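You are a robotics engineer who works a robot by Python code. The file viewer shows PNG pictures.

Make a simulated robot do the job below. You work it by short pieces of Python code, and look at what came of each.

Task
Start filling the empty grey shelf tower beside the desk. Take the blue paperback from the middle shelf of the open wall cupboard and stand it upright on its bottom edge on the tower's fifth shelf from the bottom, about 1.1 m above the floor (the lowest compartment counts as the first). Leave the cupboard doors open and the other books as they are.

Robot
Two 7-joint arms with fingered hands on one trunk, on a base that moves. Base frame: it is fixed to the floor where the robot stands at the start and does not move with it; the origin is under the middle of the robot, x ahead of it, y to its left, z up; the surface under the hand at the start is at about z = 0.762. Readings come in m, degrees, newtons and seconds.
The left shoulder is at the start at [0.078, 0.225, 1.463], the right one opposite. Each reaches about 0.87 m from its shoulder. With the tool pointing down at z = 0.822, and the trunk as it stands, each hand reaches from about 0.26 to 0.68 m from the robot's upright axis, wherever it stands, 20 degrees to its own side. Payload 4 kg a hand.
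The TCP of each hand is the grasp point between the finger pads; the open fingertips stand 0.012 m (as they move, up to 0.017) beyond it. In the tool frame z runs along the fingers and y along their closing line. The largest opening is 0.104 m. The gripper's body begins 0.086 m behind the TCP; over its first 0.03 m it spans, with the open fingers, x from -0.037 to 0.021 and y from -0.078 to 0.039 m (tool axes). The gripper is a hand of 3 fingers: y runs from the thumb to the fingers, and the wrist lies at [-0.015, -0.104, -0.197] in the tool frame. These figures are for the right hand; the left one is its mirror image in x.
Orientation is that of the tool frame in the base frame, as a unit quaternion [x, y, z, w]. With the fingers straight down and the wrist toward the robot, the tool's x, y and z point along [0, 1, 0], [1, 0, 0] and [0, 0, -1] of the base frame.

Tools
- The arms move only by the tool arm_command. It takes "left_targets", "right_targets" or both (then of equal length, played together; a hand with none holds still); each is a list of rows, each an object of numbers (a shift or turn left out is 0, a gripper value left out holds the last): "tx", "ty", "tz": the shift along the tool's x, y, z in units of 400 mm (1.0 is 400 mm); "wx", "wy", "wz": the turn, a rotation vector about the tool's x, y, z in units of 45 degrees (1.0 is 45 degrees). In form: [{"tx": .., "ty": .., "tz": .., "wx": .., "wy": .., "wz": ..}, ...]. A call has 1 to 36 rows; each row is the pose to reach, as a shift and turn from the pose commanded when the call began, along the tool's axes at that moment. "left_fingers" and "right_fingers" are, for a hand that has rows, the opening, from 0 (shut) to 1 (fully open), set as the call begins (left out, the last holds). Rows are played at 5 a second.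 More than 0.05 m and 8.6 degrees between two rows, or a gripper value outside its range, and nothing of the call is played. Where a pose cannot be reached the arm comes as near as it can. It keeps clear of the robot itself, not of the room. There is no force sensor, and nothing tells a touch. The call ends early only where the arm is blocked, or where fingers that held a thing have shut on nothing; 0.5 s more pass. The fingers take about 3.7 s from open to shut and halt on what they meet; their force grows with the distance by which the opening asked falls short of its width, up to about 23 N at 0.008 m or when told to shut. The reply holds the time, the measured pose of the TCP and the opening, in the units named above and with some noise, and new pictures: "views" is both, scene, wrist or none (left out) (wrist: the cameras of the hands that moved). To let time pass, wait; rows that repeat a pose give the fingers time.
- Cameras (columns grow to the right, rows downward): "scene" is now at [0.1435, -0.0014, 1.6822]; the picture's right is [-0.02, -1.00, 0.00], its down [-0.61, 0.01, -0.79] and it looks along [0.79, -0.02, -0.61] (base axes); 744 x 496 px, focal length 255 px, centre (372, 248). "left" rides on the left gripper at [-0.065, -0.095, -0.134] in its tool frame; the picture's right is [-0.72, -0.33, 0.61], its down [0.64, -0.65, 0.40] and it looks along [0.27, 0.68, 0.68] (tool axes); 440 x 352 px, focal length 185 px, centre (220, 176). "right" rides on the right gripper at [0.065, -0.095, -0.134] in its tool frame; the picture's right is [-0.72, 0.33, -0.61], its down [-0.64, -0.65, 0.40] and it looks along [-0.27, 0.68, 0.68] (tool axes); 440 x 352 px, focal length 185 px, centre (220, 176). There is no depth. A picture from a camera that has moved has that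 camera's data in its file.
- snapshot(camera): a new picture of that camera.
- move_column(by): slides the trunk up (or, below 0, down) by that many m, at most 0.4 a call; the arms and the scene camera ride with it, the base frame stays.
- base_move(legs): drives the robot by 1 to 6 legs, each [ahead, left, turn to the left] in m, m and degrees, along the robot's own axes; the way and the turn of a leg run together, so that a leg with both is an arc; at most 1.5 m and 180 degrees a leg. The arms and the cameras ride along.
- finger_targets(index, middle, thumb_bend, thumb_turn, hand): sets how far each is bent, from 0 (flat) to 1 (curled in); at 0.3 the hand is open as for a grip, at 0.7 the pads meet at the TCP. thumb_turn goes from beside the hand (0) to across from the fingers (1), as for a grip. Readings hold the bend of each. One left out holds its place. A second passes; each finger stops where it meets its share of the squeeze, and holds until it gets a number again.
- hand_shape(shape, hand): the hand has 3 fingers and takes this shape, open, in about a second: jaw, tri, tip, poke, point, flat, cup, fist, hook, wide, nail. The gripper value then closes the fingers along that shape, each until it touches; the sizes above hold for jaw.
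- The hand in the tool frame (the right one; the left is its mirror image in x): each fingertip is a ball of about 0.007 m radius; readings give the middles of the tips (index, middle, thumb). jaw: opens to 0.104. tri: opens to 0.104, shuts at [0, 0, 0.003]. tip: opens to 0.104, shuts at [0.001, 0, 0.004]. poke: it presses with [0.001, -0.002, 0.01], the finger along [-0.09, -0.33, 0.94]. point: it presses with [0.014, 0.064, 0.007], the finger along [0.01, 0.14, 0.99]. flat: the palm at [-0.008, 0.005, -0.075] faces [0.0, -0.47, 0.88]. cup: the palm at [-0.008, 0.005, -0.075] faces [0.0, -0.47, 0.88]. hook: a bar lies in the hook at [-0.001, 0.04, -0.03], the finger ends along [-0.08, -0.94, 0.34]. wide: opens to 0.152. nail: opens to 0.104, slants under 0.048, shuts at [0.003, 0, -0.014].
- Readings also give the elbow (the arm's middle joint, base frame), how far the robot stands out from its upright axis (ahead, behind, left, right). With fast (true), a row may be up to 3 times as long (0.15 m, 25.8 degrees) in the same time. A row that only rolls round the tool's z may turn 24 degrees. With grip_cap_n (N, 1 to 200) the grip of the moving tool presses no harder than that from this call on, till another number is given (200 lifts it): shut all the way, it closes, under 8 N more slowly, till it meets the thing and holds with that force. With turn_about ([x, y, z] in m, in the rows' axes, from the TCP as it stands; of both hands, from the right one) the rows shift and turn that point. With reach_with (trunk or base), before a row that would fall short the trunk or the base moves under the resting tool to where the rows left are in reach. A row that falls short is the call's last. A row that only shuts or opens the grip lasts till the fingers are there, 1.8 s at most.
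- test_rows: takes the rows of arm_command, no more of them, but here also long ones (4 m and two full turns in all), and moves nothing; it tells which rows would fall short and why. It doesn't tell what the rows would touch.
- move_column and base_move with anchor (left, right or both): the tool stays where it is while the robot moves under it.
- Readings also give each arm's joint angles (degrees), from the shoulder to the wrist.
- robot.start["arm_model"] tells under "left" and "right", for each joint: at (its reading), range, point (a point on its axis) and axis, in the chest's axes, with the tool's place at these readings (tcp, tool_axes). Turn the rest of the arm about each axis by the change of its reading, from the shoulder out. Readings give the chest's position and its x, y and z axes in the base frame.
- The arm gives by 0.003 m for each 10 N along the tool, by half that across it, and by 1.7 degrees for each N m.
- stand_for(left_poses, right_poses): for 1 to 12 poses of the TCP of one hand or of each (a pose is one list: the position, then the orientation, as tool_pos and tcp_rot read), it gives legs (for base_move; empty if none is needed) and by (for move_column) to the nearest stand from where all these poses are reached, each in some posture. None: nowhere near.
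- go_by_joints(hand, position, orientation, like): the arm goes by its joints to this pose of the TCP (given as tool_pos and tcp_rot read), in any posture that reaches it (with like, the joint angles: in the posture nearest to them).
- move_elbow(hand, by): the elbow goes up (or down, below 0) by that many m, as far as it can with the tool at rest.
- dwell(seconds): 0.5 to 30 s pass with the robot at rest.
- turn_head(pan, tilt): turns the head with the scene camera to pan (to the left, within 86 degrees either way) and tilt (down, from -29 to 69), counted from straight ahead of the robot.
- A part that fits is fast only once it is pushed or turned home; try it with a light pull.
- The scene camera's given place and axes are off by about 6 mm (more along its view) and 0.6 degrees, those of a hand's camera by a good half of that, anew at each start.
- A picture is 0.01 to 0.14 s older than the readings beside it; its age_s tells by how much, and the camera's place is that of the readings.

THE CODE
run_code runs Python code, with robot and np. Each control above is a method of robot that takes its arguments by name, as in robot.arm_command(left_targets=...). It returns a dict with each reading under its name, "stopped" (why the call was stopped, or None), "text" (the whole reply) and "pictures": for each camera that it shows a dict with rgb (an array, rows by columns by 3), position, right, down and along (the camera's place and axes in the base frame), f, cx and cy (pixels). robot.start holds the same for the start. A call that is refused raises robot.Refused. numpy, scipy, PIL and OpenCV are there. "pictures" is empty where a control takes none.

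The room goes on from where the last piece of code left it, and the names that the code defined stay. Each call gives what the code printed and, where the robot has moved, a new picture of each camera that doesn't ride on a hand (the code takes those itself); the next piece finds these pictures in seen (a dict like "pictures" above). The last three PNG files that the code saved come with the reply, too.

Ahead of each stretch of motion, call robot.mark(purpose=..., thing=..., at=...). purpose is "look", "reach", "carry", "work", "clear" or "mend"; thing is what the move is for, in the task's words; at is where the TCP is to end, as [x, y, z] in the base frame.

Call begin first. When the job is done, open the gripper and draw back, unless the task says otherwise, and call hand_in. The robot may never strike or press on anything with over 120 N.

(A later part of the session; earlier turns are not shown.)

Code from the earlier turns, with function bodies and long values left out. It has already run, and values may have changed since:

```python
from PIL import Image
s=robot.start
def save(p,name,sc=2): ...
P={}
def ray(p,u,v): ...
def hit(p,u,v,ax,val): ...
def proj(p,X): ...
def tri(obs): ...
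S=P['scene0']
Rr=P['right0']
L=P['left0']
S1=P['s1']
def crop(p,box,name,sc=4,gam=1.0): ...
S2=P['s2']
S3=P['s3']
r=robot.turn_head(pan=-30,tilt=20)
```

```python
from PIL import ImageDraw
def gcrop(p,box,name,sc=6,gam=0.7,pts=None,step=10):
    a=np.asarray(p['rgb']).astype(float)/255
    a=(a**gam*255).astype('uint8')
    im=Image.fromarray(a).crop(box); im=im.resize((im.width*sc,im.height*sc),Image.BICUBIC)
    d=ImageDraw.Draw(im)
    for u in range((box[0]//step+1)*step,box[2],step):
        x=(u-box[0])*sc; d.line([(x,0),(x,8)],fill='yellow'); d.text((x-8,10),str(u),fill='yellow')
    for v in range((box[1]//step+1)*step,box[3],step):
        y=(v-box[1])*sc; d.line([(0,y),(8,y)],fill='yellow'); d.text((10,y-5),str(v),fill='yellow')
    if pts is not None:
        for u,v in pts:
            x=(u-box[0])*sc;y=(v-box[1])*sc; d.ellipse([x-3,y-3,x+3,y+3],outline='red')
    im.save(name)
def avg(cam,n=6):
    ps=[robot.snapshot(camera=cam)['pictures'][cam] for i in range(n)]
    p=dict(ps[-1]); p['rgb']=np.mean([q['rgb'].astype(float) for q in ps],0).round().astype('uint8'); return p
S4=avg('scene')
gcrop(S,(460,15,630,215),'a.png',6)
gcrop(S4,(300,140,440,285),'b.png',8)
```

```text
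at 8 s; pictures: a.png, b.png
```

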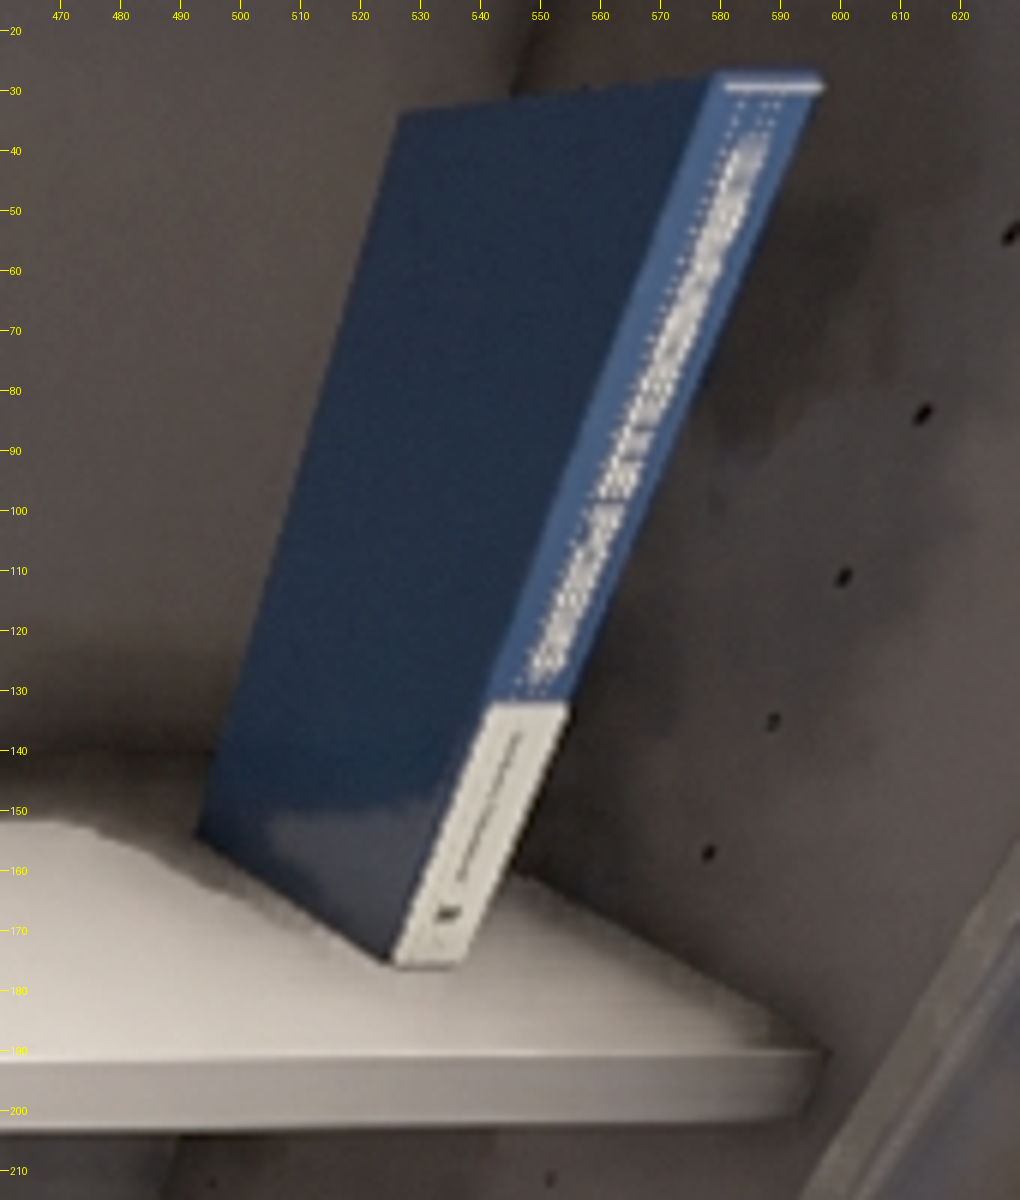

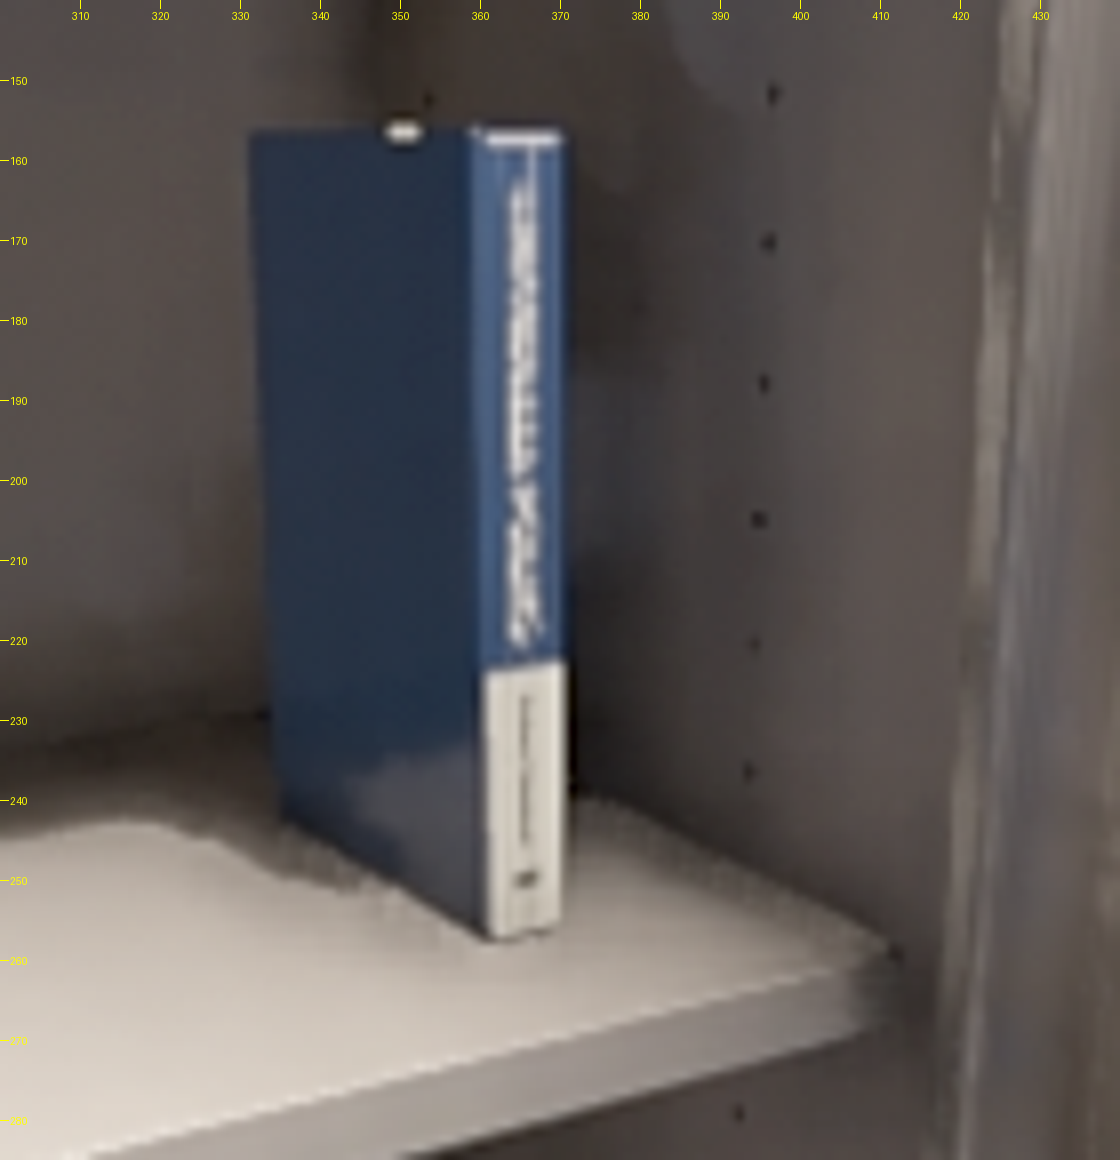

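```python
import cv2
from scipy.optimize import least_squares
from scipy.spatial.transform import Rotation as Rot
def Rm(p): return np.array([p['right'],p['down'],p['along']]).T
def K(p): return np.array([[p['f'],0,p['cx']],[0,p['f'],p['cy']],[0,0,1.]])
def gray(p,sc=2):
    g=cv2.cvtColor(p['rgb'],cv2.COLOR_RGB2GRAY); g=((g/255.)**0.7*255).astype('uint8')
    return g
def match(p,q,ratio=0.72):
    # warp both to a common virtual view
    a=p['along']+q['along'];a/=np.linalg.norm(a); rt=np.cross(a,[0,0,1.]);rt/=np.linalg.norm(rt);dn=np.cross(a,rt)
    Rv=np.array([rt,dn,a]).T;Kv=np.array([[560,0,900],[0,560,750],[0,0,1.]])
    T=np.array([[1,0,.5],[0,1,.5],[0,0,1]])
    sift=cv2.SIFT_create(contrastThreshold=0.015);out=[]
    for c in(p,q):
        H=Kv@Rv.T@Rm(c)@np.linalg.inv(K(c))@T
        g=gray(c);w=cv2.warpPerspective(g,H,(1800,1500),flags=cv2.INTER_CUBIC)
        m=cv2.erode(cv2.warpPerspective(np.ones_like(g)*255,H,(1800,1500)),np.ones((15,15)))
        k,d=sift.detectAndCompute(w,m)
        pts=np.array([[*kk.pt,1] for kk in k])@np.linalg.inv(H).T;pts=pts[:,:2]/pts[:,2:]+.5
        out.append((pts,d,np.array([kk.size for kk in k])))
    ms=cv2.BFMatcher().knnMatch(out[0][1],out[1][1],k=2);res=[]
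    for m,n in ms:
        if m.distance<ratio*n.distance and out[0][2][m.queryIdx]<20:
            u=out[0][0][m.queryIdx];v=out[1][0][m.trainIdx]
            X,e=tri([(p,*u),(q,*v)])
            if np.abs(e).max()<9 and (X-p['position'])@p['along']>0.05: res.append((u,v))
    return res
V=dict(S=S,S1=S1,S2=S2,S3=S3,S4=S4,L=L,R=Rr)
tracks=[]
for a,b in [('S','S4'),('S','S1'),('S1','S2'),('S','S3'),('S3','S4'),('S1','S4'),('S','S2')]:
    m=match(V[a],V[b]);print(a,b,len(m))
    tracks+=[[(a,*u),(b,*v)] for u,v in m]
named=dict(
 bl=[('S',525.2,175.8),('S4',361.2,257.4)], br=[('S',537,175.8),('S4',370,255.8)],
 tl=[('S',579,27),('S4',358.7,156)], tr=[('S',597.3,27),('S4',370.7,156)],
 tb=[('S',526.5,34),('S4',331,156.3)], bb=[('S',492.8,153.7),('S4',335,242)],
 logo=[('S',534.6,167.3),('S4',365.7,249.8)],
 h1=[('S',628.3,54),('S4',396.1,170.3)],h2=[('S',613.9,83.9),('S4',395.5,187.9)],h3=[('S',600.7,111.1),('S4',394.8,204.9)],h4=[('S',588.8,135.3),('S4',394.4,220.6)],h5=[('S',578.2,157.1),('S4',393.6,236.5)],
 mr=[('S',598,190.3),('S4',412,259)], ml=[('S',304,193.3),('S4',106.5,335)],mbl=[('S',324.5,141),('S4',150.5,255)],
 rdoor=[('S',622,474),('S4',517,495)],
 Al=[('S1',309,44),('L',146,331.5),('S2',529,23)],Bl=[('S1',328.5,194),('L',232,316),('S2',472,188)],Cl=[('S1',338.5,272),('L',274,308),('S',84.5,451)],
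 cbl=[('S1',533,341),('S',325,328)],cbr=[('S',528,322),('S4',411,385),('S3',200,297)])
def corr(p,x):
    R=Rm(p);q=dict(p);R2=R@Rot.from_rotvec(x[3:6]).as_matrix()
    q['position']=p['position']+R@x[:3];q['right'],q['down'],q['along']=R2.T;return q
def views(x): return {k:corr(p,x[0:6] if k[0]=='S' else x[6:12] if k[0]=='L' else x[12:18]) for k,p in V.items()}
def T(W,t): return tri([(W[k],u,v) for k,u,v in t])
def res(x):
    W=views(x);r=[];N={}
    for t in tracks: r+=list(np.ravel(T(W,t)[1])/0.5)
    for n,t in named.items():
        N[n],e=T(W,t);r+=list(np.ravel(e)/0.6)
    r+=list(x[:3]/0.004)+list(x[3:6]/0.007)+list(x[6:9]/0.002)+list(x[9:12]/0.004)+list(x[12:15]/0.002)+list(x[15:18]/0.004)
    return np.array(r)
sol=least_squares(res,np.zeros(18),loss='soft_l1',x_scale=0.005);xc=sol.x
print(xc.reshape(3,6),np.median(np.abs(sol.fun)))
W=views(xc)
for n,t in named.items(): 
    X,e=T(W,t);print(n,X,np.abs(e).max().round(2),' raw',T(V,t)[0])
```

```text
S S4 112
S S1 14
S1 S2 47
S S3 35
S3 S4 47
S1 S4 11
S S2 1
[[ 0.0036  0.0056 -0.0019  0.007   0.0123 -0.0025]
 [-0.0012  0.0017 -0.0038 -0.0011 -0.0052 -0.0011]
 [ 0.      0.      0.      0.      0.      0.    ]] 0.28986007642734535
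bl [ 0.5117 -0.2541  1.5335] 0.11  raw [ 0.5357 -0.257   1.526 ]
br [ 0.5095 -0.2713  1.5342] 0.03  raw [ 0.5339 -0.2752  1.5264]
tl [ 0.5134 -0.2517  1.7071] 0.13  raw [ 0.5395 -0.2568  1.7077]
tr [ 0.5175 -0.2761  1.7074] 0.35  raw [ 0.5445 -0.2826  1.7078]
tb [ 0.6261 -0.2503  1.7065] 0.33  raw [ 0.6576 -0.2542  1.7065]
bb [ 0.6147 -0.2461  1.5352] 0.31  raw [ 0.6443 -0.2479  1.527 ]
logo [ 0.5104 -0.2627  1.5472] 0.07  raw [ 0.5347 -0.2663  1.5401]
h1 [ 0.5221 -0.332   1.6835] 0.14  raw [ 0.5496 -0.341   1.682 ]
h2 [ 0.5209 -0.3313  1.6526] 0.11  raw [ 0.548  -0.3399  1.6496]
h3 [ 0.5204 -0.3309  1.6213] 0.03  raw [ 0.547  -0.3389  1.6169]
h4 [ 0.5279 -0.337   1.5887] 0.19  raw [ 0.5541 -0.3444  1.5827]
h5 [ 0.5213 -0.3317  1.5589] 0.09  raw [ 0.5471 -0.3387  1.5516]
mr [ 0.4591 -0.3295  1.5335] 0.41  raw [ 0.4814 -0.3364  1.5254]
ml [0.4696 0.0776 1.5252] 0.15  raw [0.4868 0.0894 1.5216]
mbl [0.7372 0.0805 1.5264] 0.02  raw [0.7652 0.0949 1.5216]
rdoor [ 0.234  -0.4087  1.1549] 1.18  raw [ 0.2438 -0.4146  1.1343]
Al [0.2986 0.4992 1.6183] 0.6  raw [0.2965 0.5038 1.6156]
Bl [0.2994 0.5001 1.3661] 0.31  raw [0.2954 0.5043 1.3632]
Cl [0.2996 0.4999 1.1077] 0.41  raw [0.2908 0.489  1.132 ]
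cbl [0.4188 0.066  1.2853] 1.58  raw [0.423  0.0759 1.2781]
cbr [ 0.4348 -0.324   1.2691] 2.27  raw [ 0.4426 -0.318   1.2692]
at 8 s; pictures: none, as the robot has not moved
```

```python
AM=s['arm_model']['right']
def fk(q,M=AM):
    R=np.eye(3);t=np.zeros(3);pts=[]
    for i in range(7):
        a=np.array(M['axis'][i]);a=a/np.linalg.norm(a);p=np.array(M['point'][i])
        pts.append(R@p+t)
        Ri=Rot.from_rotvec(a*np.radians(q[i]-M['at'][i])).as_matrix()
        t=R@(p-Ri@p)+t;R=R@Ri
    return R@np.array(M['tcp'])+t,R@np.array(M['tool_axes']).T,np.array(pts)
lo,hi=np.array(AM['range']).T
def ik(p,R,q0,chest):
    def f(q):
        x,Rq,_=fk(q);return np.r_[(x+chest-p)*1000,Rot.from_matrix(R.T@Rq).as_rotvec()*300,(q-q0)*0.02]
    so=least_squares(f,np.clip(q0,lo+1,hi-1),bounds=(lo,hi));return so.x,np.abs(so.fun[:6]).max()
RG=np.array([[0,0,1],[0,-1,0],[1,0,0.]]).T  # columns: tool x=+Z, y=-Y, z=+X
print(Rot.from_matrix(RG).as_quat())
R0=Rot.from_quat(s['right_tcp_rot']).as_matrix()
rv=Rot.from_matrix(R0.T@RG).as_rotvec();print(np.degrees(rv))
for back in (0.2,0.24):
    chest=np.array([-back,0,1.4605]);q=np.array(s['right_joint angles'])
    p0=np.array(s['right_tool_pos'])-[back,0,0];p1=np.array([0.38,-0.268,1.638])
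    print('back',back)
    for u in np.linspace(0,1,11):
        p=p0+(p1-p0)*u;R=R0@Rot.from_rotvec(rv*u).as_matrix()
        q,e=ik(p,R,q,chest);pts=fk(q)[2]+chest;print(p,q.round(0),round(e,1),'el',pts[3],'wr',pts[5])
    for x in(0.45,0.52,0.57):
        p=np.array([x,-.268,1.638]);q,e=ik(p,RG,q,chest);pts=fk(q)[2]+chest;print(p,q.round(0),round(e,1),'el',pts[3],'wr',pts[5])
print(hit(W['S'],622,474,2,1.24),hit(W['S4'],517,495,2,1.24),hit(W['S'],313,490,2,1.24))
qg=list(Rot.from_matrix(RG).as_quat())
print(robot.stand_for(right_poses=[[0.57,-.268,1.638]+qg,[0.36,-.268,1.65]+qg,[0.34,-.25,1.4]+qg])['text'])
```

```text
[0.7071 0.     0.7071 0.    ]
[-69.4014  69.4014  69.2053]
back 0.2
[ 0.3219 -0.2061  0.9784] [  1.  12. -11. 102.   4. -64.  14.] 0.0 el [-0.0953 -0.2873  1.1481] wr [ 0.218  -0.2211  1.176 ]
[ 0.3277 -0.2123  1.0444] [ -1.  10.  -6. 112.   5. -66.  19.] 0.0 el [-0.1097 -0.2805  1.1455] wr [ 0.1984 -0.2361  1.2254]
[ 0.3335 -0.2185  1.1103] [ -2.   7.  -1. 121.   5. -68.  24.] 0.0 el [-0.1138 -0.2669  1.1432] wr [ 0.1803 -0.2458  1.2711]
[ 0.3393 -0.2247  1.1763] [ -1.   4.   3. 128.   3. -70.  30.] 0.0 el [-0.1066 -0.248   1.1418] wr [ 0.1648 -0.2502  1.3139]
[ 0.3451 -0.2309  1.2422] [  2.  -0.   6. 134.   0. -72.  36.] 0.0 el [-0.0877 -0.2254  1.1429] wr [ 0.1527 -0.2492  1.3549]
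[ 0.3509 -0.2371  1.3082] [  8.  -5.   8. 139.  -5. -75.  42.] 0.0 el [-0.0576 -0.2009  1.1492] wr [ 0.1449 -0.2433  1.3951]
[ 0.3568 -0.2432  1.3742] [ 16.  -9.  10. 141. -12. -77.  48.] 0.0 el [-0.0187 -0.176   1.1633] wr [ 0.1419 -0.2329  1.4357]
[ 0.3626 -0.2494  1.4401] [ 25. -12.  11. 142. -22. -79.  55.] 0.0 el [ 0.0245 -0.1526  1.1871] wr [ 0.1442 -0.2188  1.4779]
[ 0.3684 -0.2556  1.5061] [ 36. -14.  12. 139. -32. -80.  63.] 0.0 el [ 0.0672 -0.1326  1.2203] wr [ 0.1518 -0.2018  1.5225]
[ 0.3742 -0.2618  1.572 ] [ 47. -14.  13. 135. -43. -81.  72.] 0.0 el [ 0.106  -0.118   1.2614] wr [ 0.1648 -0.183   1.5706]
[ 0.38  -0.268  1.638] [ 58. -13.  14. 127. -53. -81.  83.] 0.0 el [ 0.1395 -0.1099  1.3091] wr [ 0.1827 -0.1635  1.6229]
[ 0.45  -0.268  1.638] [ 61. -10.  18. 114. -52. -74.  91.] 0.0 el [ 0.1519 -0.1229  1.3205] wr [ 0.2527 -0.1635  1.6229]
[ 0.52  -0.268  1.638] [ 65.  -7.  20.  98. -53. -68. 100.] 0.0 el [ 0.1682 -0.1374  1.3424] wr [ 0.3227 -0.1635  1.6229]
[ 0.57  -0.268  1.638] [ 69.  -3.  22.  85. -54. -63. 107.] 0.0 el [ 0.181  -0.1488  1.3655] wr [ 0.3727 -0.1635  1.6229]
back 0.24
[ 0.2819 -0.2061  0.9784] [  1.  12. -11. 102.   4. -64.  14.] 0.0 el [-0.1353 -0.2873  1.1481] wr [ 0.178  -0.2211  1.176 ]
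[ 0.2917 -0.2123  1.0444] [ -1.  10.  -6. 112.   5. -66.  19.] 0.0 el [-0.1458 -0.2805  1.1458] wr [ 0.1624 -0.2361  1.2254]
[ 0.3015 -0.2185  1.1103] [ -1.   8.  -1. 120.   5. -68.  24.] 0.0 el [-0.146  -0.2672  1.1438] wr [ 0.1483 -0.2458  1.2711]
[ 0.3113 -0.2247  1.1763] [  1.   4.   3. 126.   3. -70.  30.] 0.0 el [-0.1353 -0.2488  1.1429] wr [ 0.1368 -0.2502  1.3139]
[ 0.3211 -0.2309  1.2422] [  5.  -0.   6. 131.   0. -72.  36.] 0.0 el [-0.1137 -0.2269  1.1451] wr [ 0.1287 -0.2492  1.3549]
[ 0.331  -0.2371  1.3082] [ 11.  -4.   9. 135.  -5. -74.  42.] 0.0 el [-0.0823 -0.203   1.1528] wr [ 0.1249 -0.2433  1.3951]
[ 0.3408 -0.2432  1.3742] [ 19.  -8.  11. 137. -13. -76.  49.] 0.0 el [-0.044  -0.1787  1.1684] wr [ 0.1259 -0.2329  1.4357]
[ 0.3506 -0.2494  1.4401] [ 28. -11.  12. 136. -22. -77.  57.] 0.0 el [-0.003  -0.1558  1.1932] wr [ 0.1322 -0.2188  1.4779]
[ 0.3604 -0.2556  1.5061] [ 38. -13.  13. 133. -32. -77.  65.] 0.0 el [ 0.037  -0.1363  1.2266] wr [ 0.1438 -0.2018  1.5225]
[ 0.3702 -0.2618  1.572 ] [ 49. -13.  15. 128. -43. -77.  75.] 0.0 el [ 0.0734 -0.1223  1.2674] wr [ 0.1608 -0.183   1.5706]
[ 0.38  -0.268  1.638] [ 60. -12.  17. 120. -53. -77.  87.] 0.0 el [ 0.1054 -0.115   1.3148] wr [ 0.1827 -0.1635  1.6229]
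[ 0.45  -0.268  1.638] [ 63.  -9.  19. 105. -53. -70.  96.] 0.0 el [ 0.1204 -0.1291  1.3321] wr [ 0.2527 -0.1635  1.6229]
[ 0.52  -0.268  1.638] [ 68.  -4.  22.  88. -54. -64. 105.] 0.0 el [ 0.1382 -0.145   1.3605] wr [ 0.3227 -0.1635  1.6229]
[ 0.57  -0.268  1.638] [ 73.  -0.  23.  74. -56. -59. 114.] 0.0 el [ 0.1513 -0.1578  1.3902] wr [ 0.3727 -0.1635  1.6229]
[ 0.2173 -0.3428  1.24  ] [ 0.2195 -0.3536  1.24  ] [0.2137 0.063  1.24  ]
legs: [[-0.075, -0.15, 0.0]]
by: 0.0
at 8 s; pictures: scene
```

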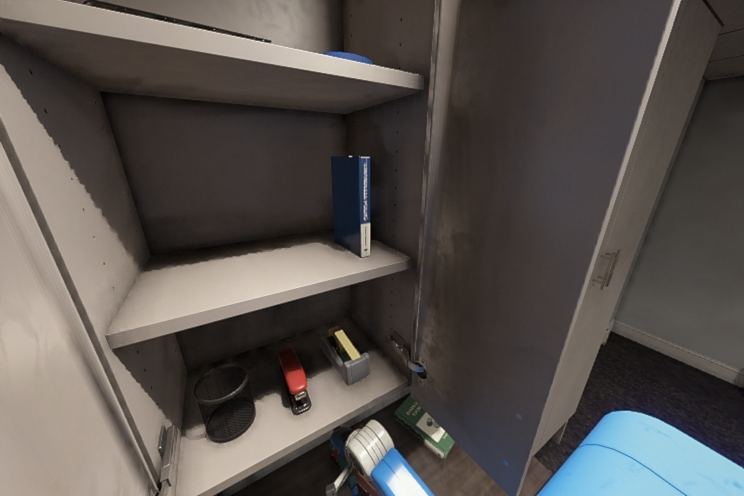

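```python
robot.mark(purpose="reach",thing="blue paperback",at=[0.262,-0.206,0.978])
r=robot.base_move(legs=[[-0.26,0,0]])
print(r['text']);last=r
S5=avg('scene');V['S5']=S5
crop(S5,(0,0,744,496),'s5.png',2,0.7)
print({kk:vv for kk,vv in S5.items() if kk!='rgb'})
```

```text
clock: 10.1
left_tool_pos: [0.0542, 0.2228, 1.7187]
left_tcp_rot: [0.709, 0.705, 0.0, 0.001]
left_grip_width: 0.1034
left_shape: jaw
left_bend: [0.3, 0.3, 0.3, 0.97]
left_fingertips: [[-0.0068, 0.0579, 0.0027], [0.01, 0.059, 0.004], [0.0, -0.0591, 0.0022]]
left_joint angles: [22.1, 141.0, 36.2, 95.9, 136.9, -94.9, 37.2]
left_elbow: [-0.2298, 0.4158, 1.7178]
right_tool_pos: [0.2561, -0.21, 0.9798]
right_tcp_rot: [0.71, 0.705, -0.001, 0.0]
right_grip_width: 0.1036
right_shape: jaw
right_bend: [0.3, 0.3, 0.3, 0.97]
right_fingertips: [[0.0063, 0.0578, 0.0032], [-0.0112, 0.0591, 0.004], [0.0006, -0.0596, 0.0019]]
right_joint angles: [0.5, 12.4, -10.4, 102.6, 3.9, -64.6, 14.2]
right_elbow: [-0.1606, -0.2877, 1.1493]
trunk travel left (down, up): [-0.877, 0.063]
robot x, y, heading: [-0.2641, -0.0015, -0.3]
stands out: [0.597, 0.32, 0.496, 0.35]
chest position: [-0.2611, 0.0013, 1.4619]
chest axes: [[1.0, -0.0064, -0.0004], [0.0064, 1.0, -0.0004], [0.0004, 0.0004, 1.0]]
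head pan, tilt: [-30.1, 20.1]
{'position': array([-0.1271, -0.0489,  1.7112]), 'right': array([-0.507 , -0.8619,  0.0005]), 'down': array([-0.2966,  0.1739, -0.9391]), 'along': array([ 0.8093, -0.4763, -0.3438]), 'f': 255.0, 'cx': 372.0, 'cy': 248.0, 'age_s': 0.102}
at 10 s; pictures: scene, s5.png
```

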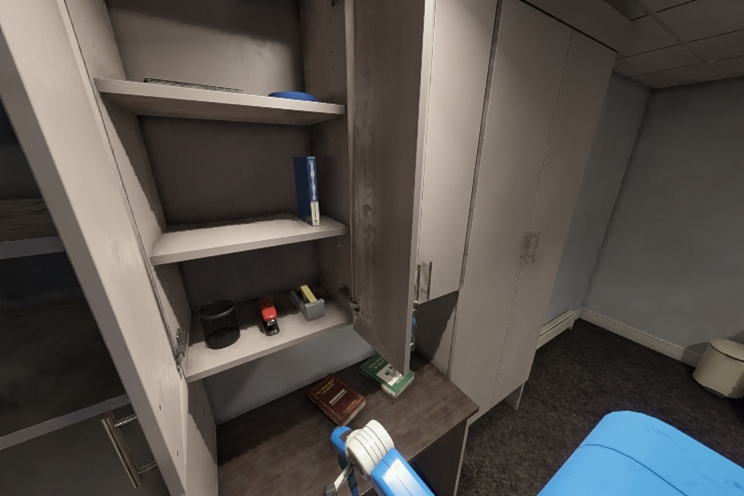

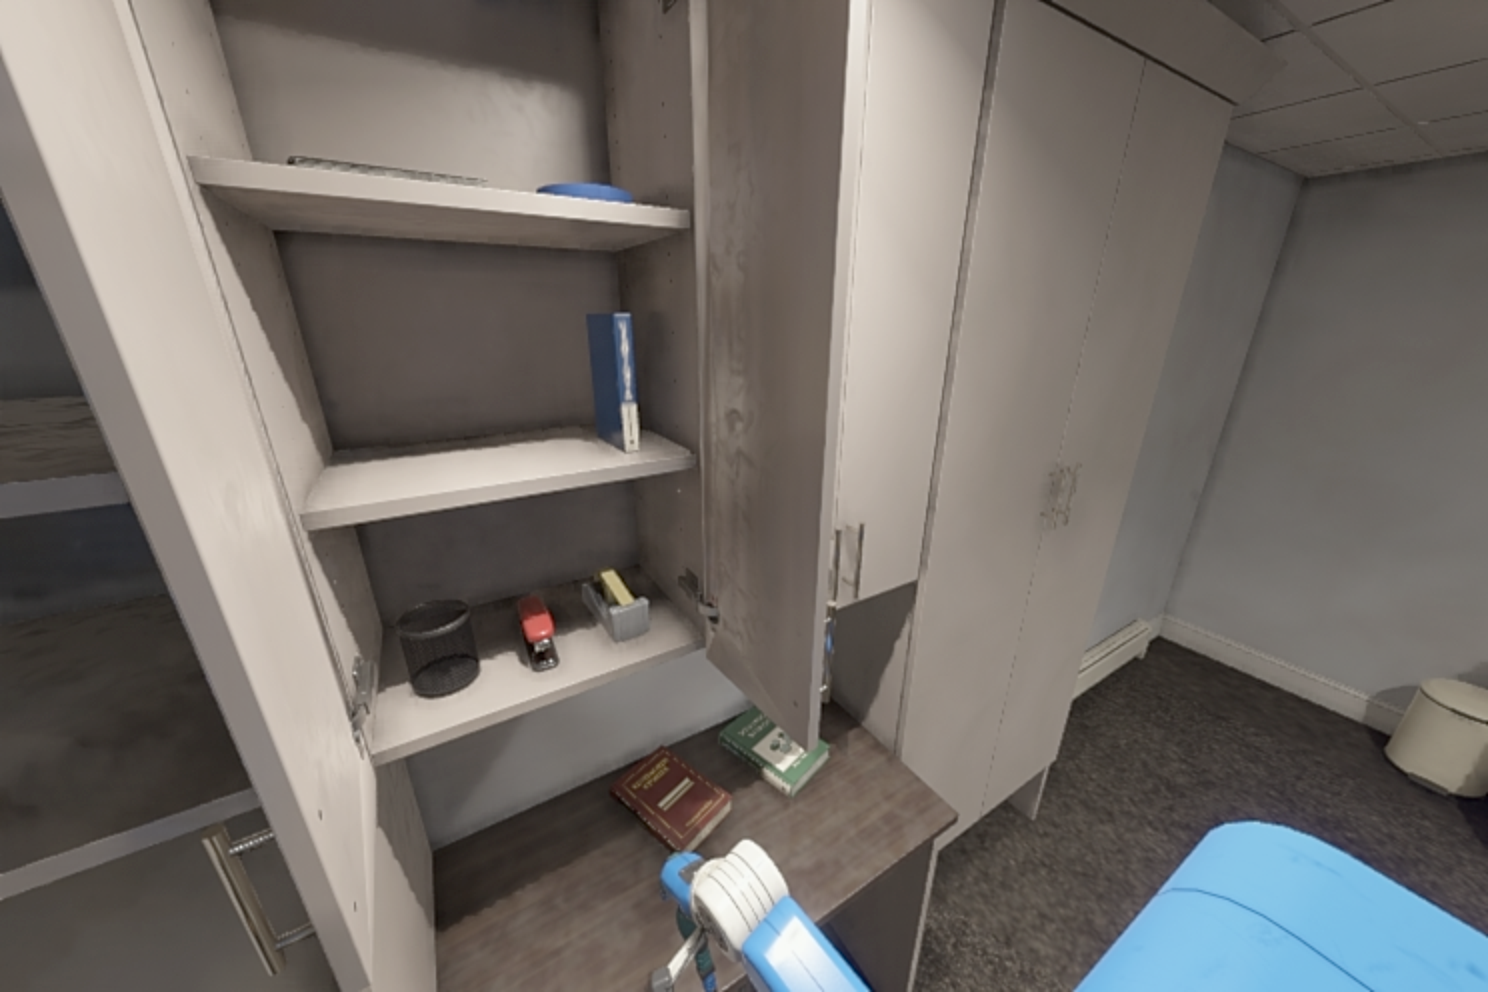

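```python
gcrop(S5,(270,95,370,245),'a.png',8)
L1=avg('left',3);V['L1']=L1;crop(L1,(0,0,440,352),'b.png',3,0.7)
R1=avg('right',3);V['R1']=R1;crop(R1,(0,0,440,352),'c.png',3,0.7)
```

```text
at 10 s; pictures: a.png, b.png, c.png
```

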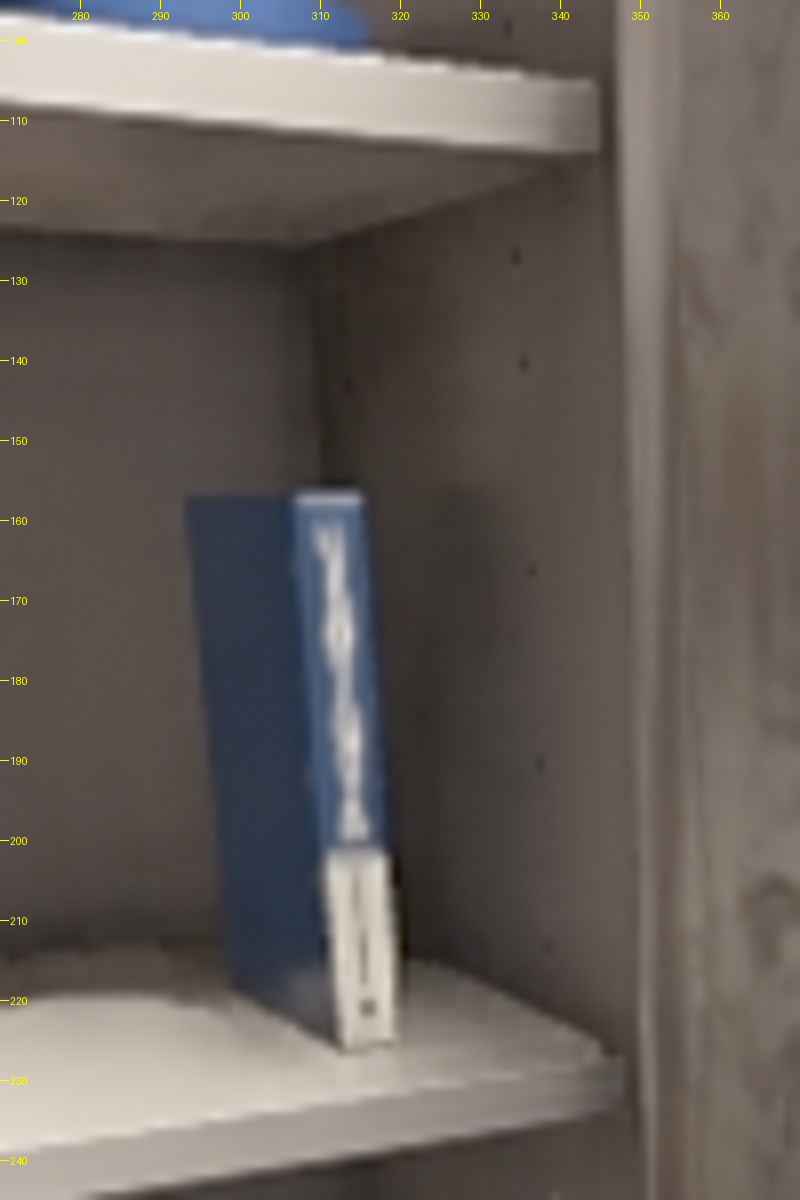

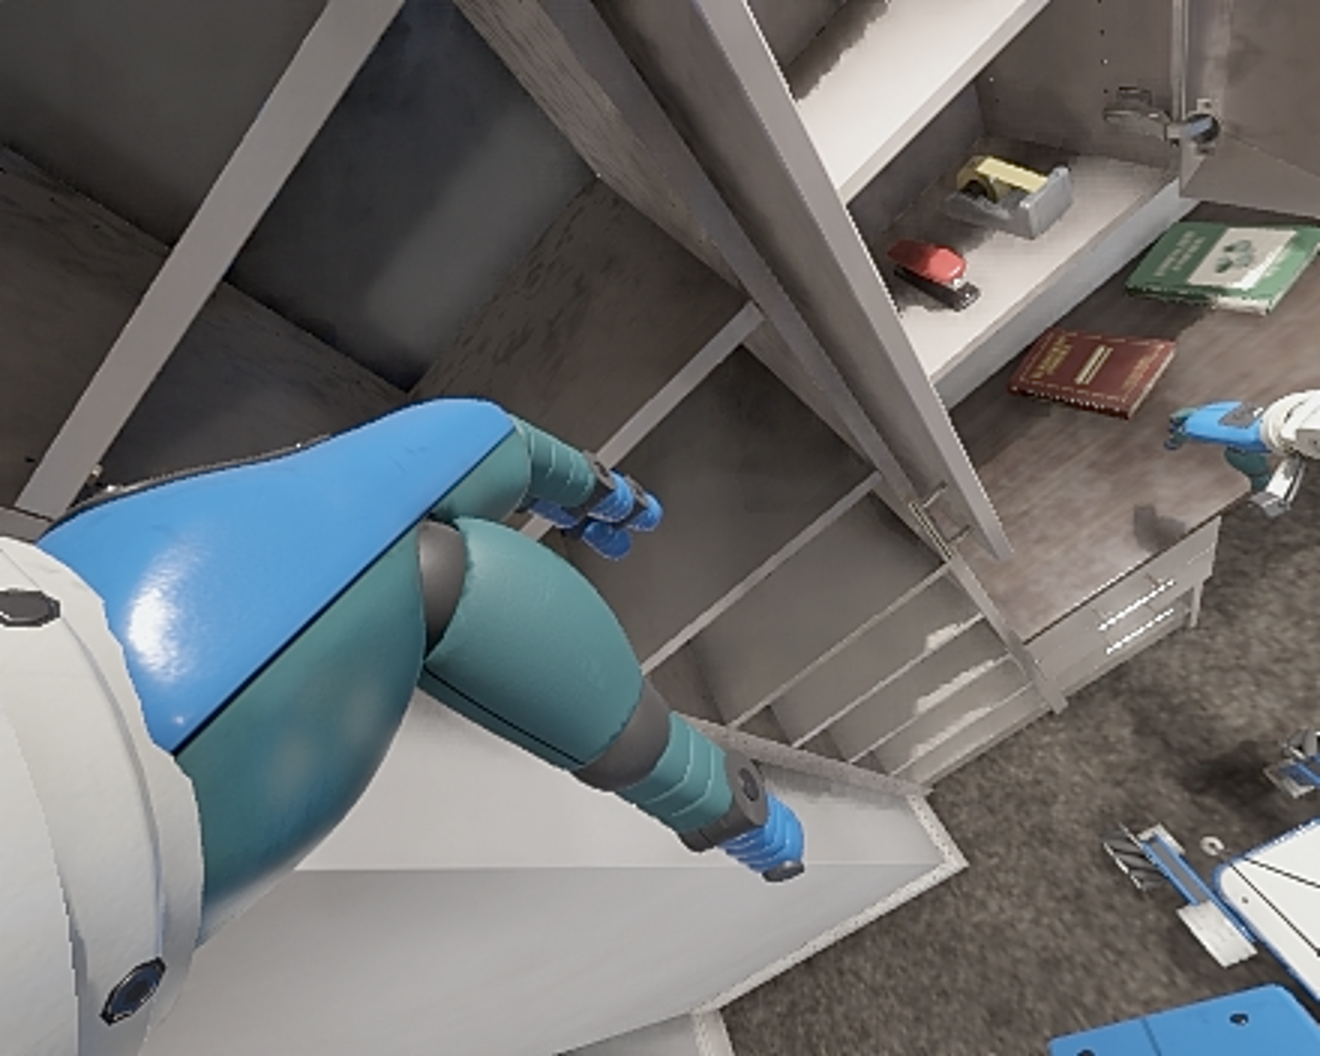

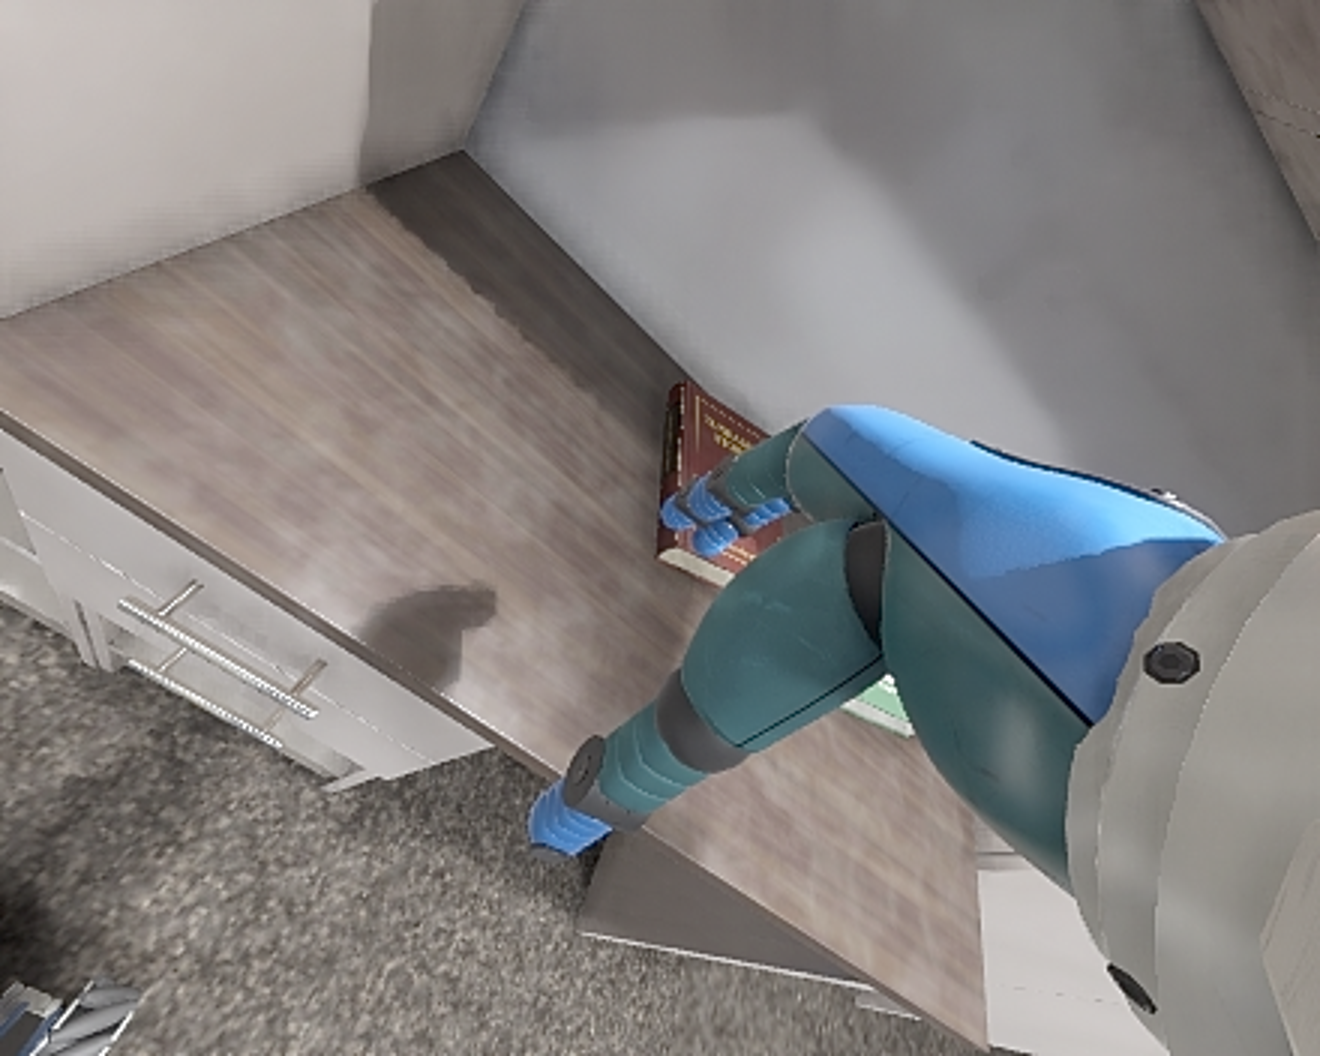

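```python
add=dict(bl=(312.8,226.3),br=(319.5,225.4),tl=(306,156.4),tr=(315.3,156.4),tb=(293.1,157),bb=(299.2,218.3),logo=(315.9,220.8),h1=(336.4,166.3),h3=(337.5,190.4),h5=(338.6,213.2),mr=(348,227.5),ml=(150.5,257.5),mbl=(167,225),rdoor=(403.5,374.5),cbl=(186,378))
for k,v in add.items(): named[k].append(('S5',*v))
named['ur']=[('S4',423.5,89.5),('S5',344.8,114)]
named['ubl']=[('S4',101,91.5),('S5',137,115)]
named['Cl'].append(('L1',243,241))
named['Ar']=[('S1',603,119),('L',357,187),('L1',250.5,100.5)]
named['Br']=[('L',371,232),('L1',292.5,157.5)]
named['Cr']=[('L',376.8,249.5),('L1',316,188)]
named['ldoor']=[('S1',436,439),('S',313,490),('L1',338,184)]
named['dbl']=[('R',87.5,76),('R1',155,50),('S5',216.5,426)]
named['wallc']=[('L',349,328),('L1',322.5,288.5)]
named.pop('cbr');named['cbl']=named['cbl'][1:]
m=match(S4,S5);print(len(m));tracks+=[[('S4',*u),('S5',*v)] for u,v in m]
def res2(x):
    r=list(res(x));W=views(x);N={n:T(W,named[n])[0] for n in('ml','mr','mbl','bl','bb','tl','h1','h5','dbl','Al','Ar')}
    r+=[(N['ml'][2]-N['mr'][2])/.001,(N['ml'][2]-N['mbl'][2])/.002,(N['bl'][2]-N['mr'][2])/.002,(N['h1'][1]-N['h5'][1])/.001,(N['dbl'][2]-.762)/.003,(N['Al'][2]-N['Ar'][2])/.002]
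    return np.array(r)
sol=least_squares(res2,xc,loss='soft_l1',x_scale=0.005);xc=sol.x
print(xc.reshape(3,6),np.median(np.abs(sol.fun)))
W=views(xc)
for n,t in named.items(): 
    X,e=T(W,t);print(n,X,np.abs(e).max().round(2))
```

```text
125
[[ 0.004   0.0056 -0.0008  0.0097  0.0124 -0.0018]
 [-0.0007  0.001  -0.0031 -0.0017 -0.007  -0.0012]
 [-0.0002  0.0002 -0.0004  0.0019 -0.0002 -0.0005]] 0.17695630927653383
bl [ 0.5205 -0.2596  1.5308] 0.19
br [ 0.5196 -0.2781  1.531 ] 0.17
tl [ 0.5175 -0.2546  1.7077] 0.06
tr [ 0.5226 -0.2798  1.7081] 0.35
tb [ 0.6307 -0.2531  1.707 ] 0.62
bb [ 0.6323 -0.2547  1.5307] 0.41
logo [ 0.5196 -0.2688  1.5447] 0.19
h1 [ 0.5312 -0.3396  1.6837] 0.31
h2 [ 0.5273 -0.3366  1.6526] 0.03
h3 [ 0.5321 -0.3405  1.6199] 0.33
h4 [ 0.5349 -0.3428  1.5877] 0.28
h5 [ 0.5343 -0.3421  1.5554] 0.33
mr [ 0.4707 -0.3402  1.5285] 0.62
ml [0.4734 0.0771 1.5241] 0.7
mbl [0.73   0.0775 1.5299] 0.48
rdoor [ 0.2221 -0.3545  1.2318] 3.12
Al [0.299  0.4985 1.6188] 0.65
Bl [0.2997 0.4996 1.3676] 0.12
Cl [0.3003 0.4955 1.1151] 1.41
cbl [0.4557 0.0748 1.2411] 0.1
ur [ 0.4683 -0.3383  1.801 ] 0.12
ubl [0.723  0.0757 1.7966] 0.2
Ar [0.3027 0.1159 1.6183] 0.11
Br [0.3038 0.1164 1.3665] 0.07
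Cr [0.3035 0.1154 1.1093] 0.32
ldoor [0.2189 0.0656 1.2218] 0.19
dbl [0.741  0.0921 0.7608] 0.57
wallc [ 0.1213  0.5457 -0.002 ] 0.04
at 10 s; pictures: none, as the robot has not moved
```

```python
print('door hinge corner',T(W,[('S5',353,327),('L1',393.5,65),('S3',207,308)]))
from scipy.interpolate import PchipInterpolator, CubicSpline
cmd=dict(p=np.array(last['right_tool_pos']),R=Rot.from_quat(last['right_tcp_rot']).as_matrix())
def mkrows(poses):
    rows=[]
    for p,R in poses:
        t=cmd['R'].T@(p-cmd['p'])/0.4;w=np.degrees(Rot.from_matrix(cmd['R'].T@R).as_rotvec())/45
        rows.append(dict(zip(('tx','ty','tz','wx','wy','wz'),map(float,np.r_[t,w]))))
    return rows
def ease(n,k=0.25):
    u=(np.arange(n)+.5)/n;v=np.minimum(1,np.minimum(u,1-u)/k);return np.cumsum(v)/v.sum()
def path(wps,R1,n,rend=1.0,rstart=0.0):
    w=np.array([cmd['p']]+[np.array(x,float) for x in wps]);d=np.r_[0,np.cumsum(np.linalg.norm(np.diff(w,axis=0),axis=1))];d/=d[-1]
    f=PchipInterpolator(d,w);rv=Rot.from_matrix(cmd['R'].T@R1).as_rotvec()
    return [(f(u),cmd['R']@Rot.from_rotvec(rv*np.clip((u-rstart)/(rend-rstart),0,1)).as_matrix()) for u in ease(n)]
def steps(ps):
    a=[(cmd['p'],cmd['R'])]+ps
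    return max(np.linalg.norm(x[0]-y[0]) for x,y in zip(a,a[1:])),max(np.degrees(Rot.from_matrix(x[1].T@y[1]).magnitude()) for x,y in zip(a,a[1:]))
def show(r):
    for k in('stopped','clock','right_tool_pos','right_tcp_rot','right_grip_width','right_bend','right_fingertips','right_joint angles','right_elbow','robot x, y, heading','chest position','stands out'): print(k,r.get(k))
def go(ps,**kw):
    global last
    r=robot.arm_command(right_targets=mkrows(ps),**kw);last=r
    cmd['p'],cmd['R']=ps[-1];show(r)
    if r['stopped']: print(r['text'])
    return r
ps=path([[0.31,-0.205,1.3],[0.36,-0.225,1.55],[0.43,-0.252,1.638]],RG,24,rend=0.96)
print(steps(ps))
chest=np.array(last['chest position']);q=np.array(last['right_joint angles'])
for p,R in ps[1::2]:
    q,e=ik(p,R,q,chest);pts=fk(q)[2]+chest;print(p,q.round(0),round(e,1),'el',pts[3],'wr',pts[5],'fing',p+R@[0,.065,0],'cam',p+R@[.065,-.095,-.134])
print(robot.test_rows(right_targets=mkrows(ps))['text'])
```

```text
door hinge corner (array([ 0.4342, -0.3286,  1.235 ]), [array([-0.5838,  0.5514]), array([-0.352 , -1.2365]), array([1.7149, 0.4734])])
(np.float64(0.04004144328423627), np.float64(6.936350131984682))
[ 0.258  -0.2094  0.9926] [ -0.  12.  -9. 105.   4. -65.  15.] 0.0 el [-0.1644 -0.2864  1.1488] wr [ 0.1488 -0.2255  1.1871] fing [ 0.323  -0.2114  0.994 ] cam [ 0.1621 -0.1445  1.1259]
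[ 0.264  -0.208   1.0308] [ -1.  11.  -7. 110.   4. -66.  18.] 0.0 el [-0.1698 -0.2796  1.1471] wr [ 0.14   -0.2292  1.2159] fing [ 0.3284 -0.2147  1.0365] cam [ 0.1632 -0.1454  1.1617]
[ 0.2742 -0.2063  1.0945] [ -1.   7.  -3. 119.   3. -68.  24.] 0.0 el [-0.1711 -0.2631  1.1445] wr [ 0.1269 -0.2322  1.2609] fing [ 0.3363 -0.2215  1.1064] cam [ 0.1654 -0.1465  1.2202]
[ 0.287  -0.2053  1.1708] [  1.   2.   0. 126.  -0. -70.  30.] 0.0 el [-0.1596 -0.2369  1.1434] wr [ 0.1145 -0.2303  1.311 ] fing [ 0.3442 -0.2309  1.1882] cam [ 0.1694 -0.1467  1.2888]
[ 0.3004 -0.205   1.2469] [  5.  -3.   3. 132.  -5. -72.  37.] 0.0 el [-0.1344 -0.2056  1.1471] wr [ 0.1071 -0.222   1.3584] fing [ 0.3506 -0.2407  1.2676] cam [ 0.175  -0.1452  1.356 ]
[ 0.314  -0.2052  1.3231] [ 12.  -9.   4. 135. -14. -73.  45.] 0.0 el [-0.0983 -0.1717  1.1593] wr [ 0.1058 -0.2076  1.4049] fing [ 0.3556 -0.2503  1.3446] cam [ 0.1825 -0.1421  1.4227]
[ 0.3262 -0.2089  1.4018] [ 22. -14.   6. 136. -24. -75.  53.] 0.0 el [-0.0543 -0.1403  1.1828] wr [ 0.1095 -0.1909  1.4546] fing [ 0.358  -0.262   1.4216] cam [ 0.1905 -0.1403  1.4917]
[ 0.34   -0.2159  1.4792] [ 34. -17.   8. 133. -34. -75.  62.] 0.0 el [-0.0084 -0.1161  1.2174] wr [ 0.122  -0.173   1.5055] fing [ 0.3614 -0.2752  1.4948] cam [ 0.2024 -0.1401  1.5599]
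[ 0.3599 -0.225   1.5497] [ 45. -17.  11. 126. -45. -74.  75.] 0.0 el [ 0.0327 -0.1022  1.2581] wr [ 0.1477 -0.1541  1.5536] fing [ 0.3709 -0.2883  1.5591] cam [ 0.2226 -0.1406  1.6222]
[ 0.3931 -0.2378  1.6009] [ 55. -15.  15. 115. -54. -71.  89.] 0.0 el [ 0.0664 -0.1032  1.2965] wr [ 0.191  -0.1424  1.5901] fing [ 0.3959 -0.3027  1.6036] cam [ 0.2579 -0.1458  1.6677]
[ 0.4205 -0.2484  1.629 ] [ 61. -12.  18. 107. -56. -70.  96.] 0.0 el [ 0.088  -0.1113  1.3242] wr [ 0.2233 -0.1439  1.6139] fing [ 0.4205 -0.3134  1.629 ] cam [ 0.2865 -0.1534  1.694 ]
[ 0.43  -0.252  1.638] [ 64. -11.  19. 104. -55. -69.  96.] 0.0 el [ 0.0953 -0.1158  1.3342] wr [ 0.2327 -0.1475  1.6229] fing [ 0.43  -0.317  1.638] cam [ 0.296 -0.157  1.703]
every row is in reach
right fingertips at the last pose, as now bent (base frame): [[0.433, -0.311, 1.645], [0.434, -0.312, 1.628], [0.432, -0.194, 1.639]]
at 10 s; pictures: scene
```

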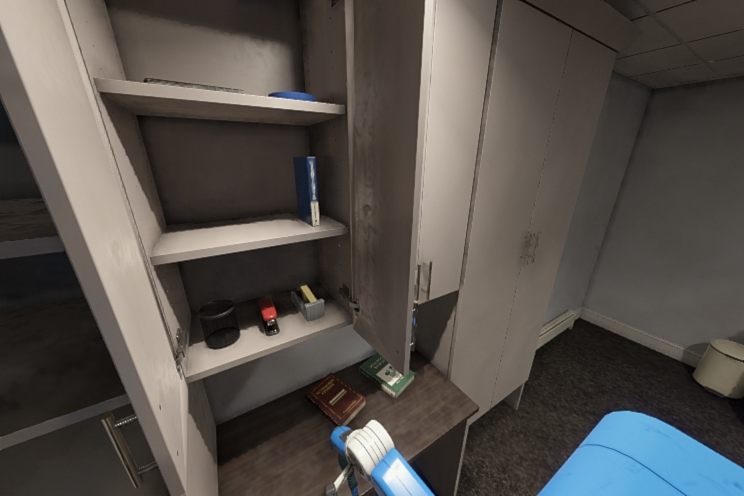

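```python
robot.mark(purpose="reach",thing="blue paperback",at=[0.43,-0.252,1.638])
r=go(ps,right_fingers=0.55)
S6=avg('scene');R2=avg('right');V['S6']=S6;V['R2']=R2
W=views(xc)
N={n:T(W,t)[0] for n,t in named.items()}
def tips(r): return np.array(r['right_tool_pos'])+np.array(r['right_fingertips'])@Rot.from_quat(r['right_tcp_rot']).as_matrix().T
pts=[N[k] for k in('bl','br','tl','tr','tb','bb','mr','ur','h1','h3','h5')]+list(tips(r))
gcrop(S6,(200,90,420,300),'a.png',5,pts=[proj(W['S6'],x) for x in pts])
gcrop(R2,(0,0,440,352),'b.png',3,pts=[proj(W['R2'],x) for x in pts],step=20)
```

```text
stopped None
clock 16.0
right_tool_pos [0.4277, -0.2518, 1.639]
right_tcp_rot [0.707, 0.001, 0.707, 0.002]
right_grip_width 0.0568
right_bend [0.48, 0.48, 0.48, 1.0]
right_fingertips [[0.0062, 0.0364, 0.0042], [-0.0111, 0.0361, 0.0035], [0.0, -0.0361, 0.0029]]
right_joint angles [60.3, 12.8, -0.9, 104.6, -39.3, -87.6, 112.3]
right_elbow [0.1139, -0.2413, 1.3399]
robot x, y, heading [-0.264, -0.0015, -0.3]
chest position [-0.2602, 0.002, 1.4605]
stands out [0.708, 0.32, 0.497, 0.317]
at 16 s; pictures: scene, a.png, b.png
```

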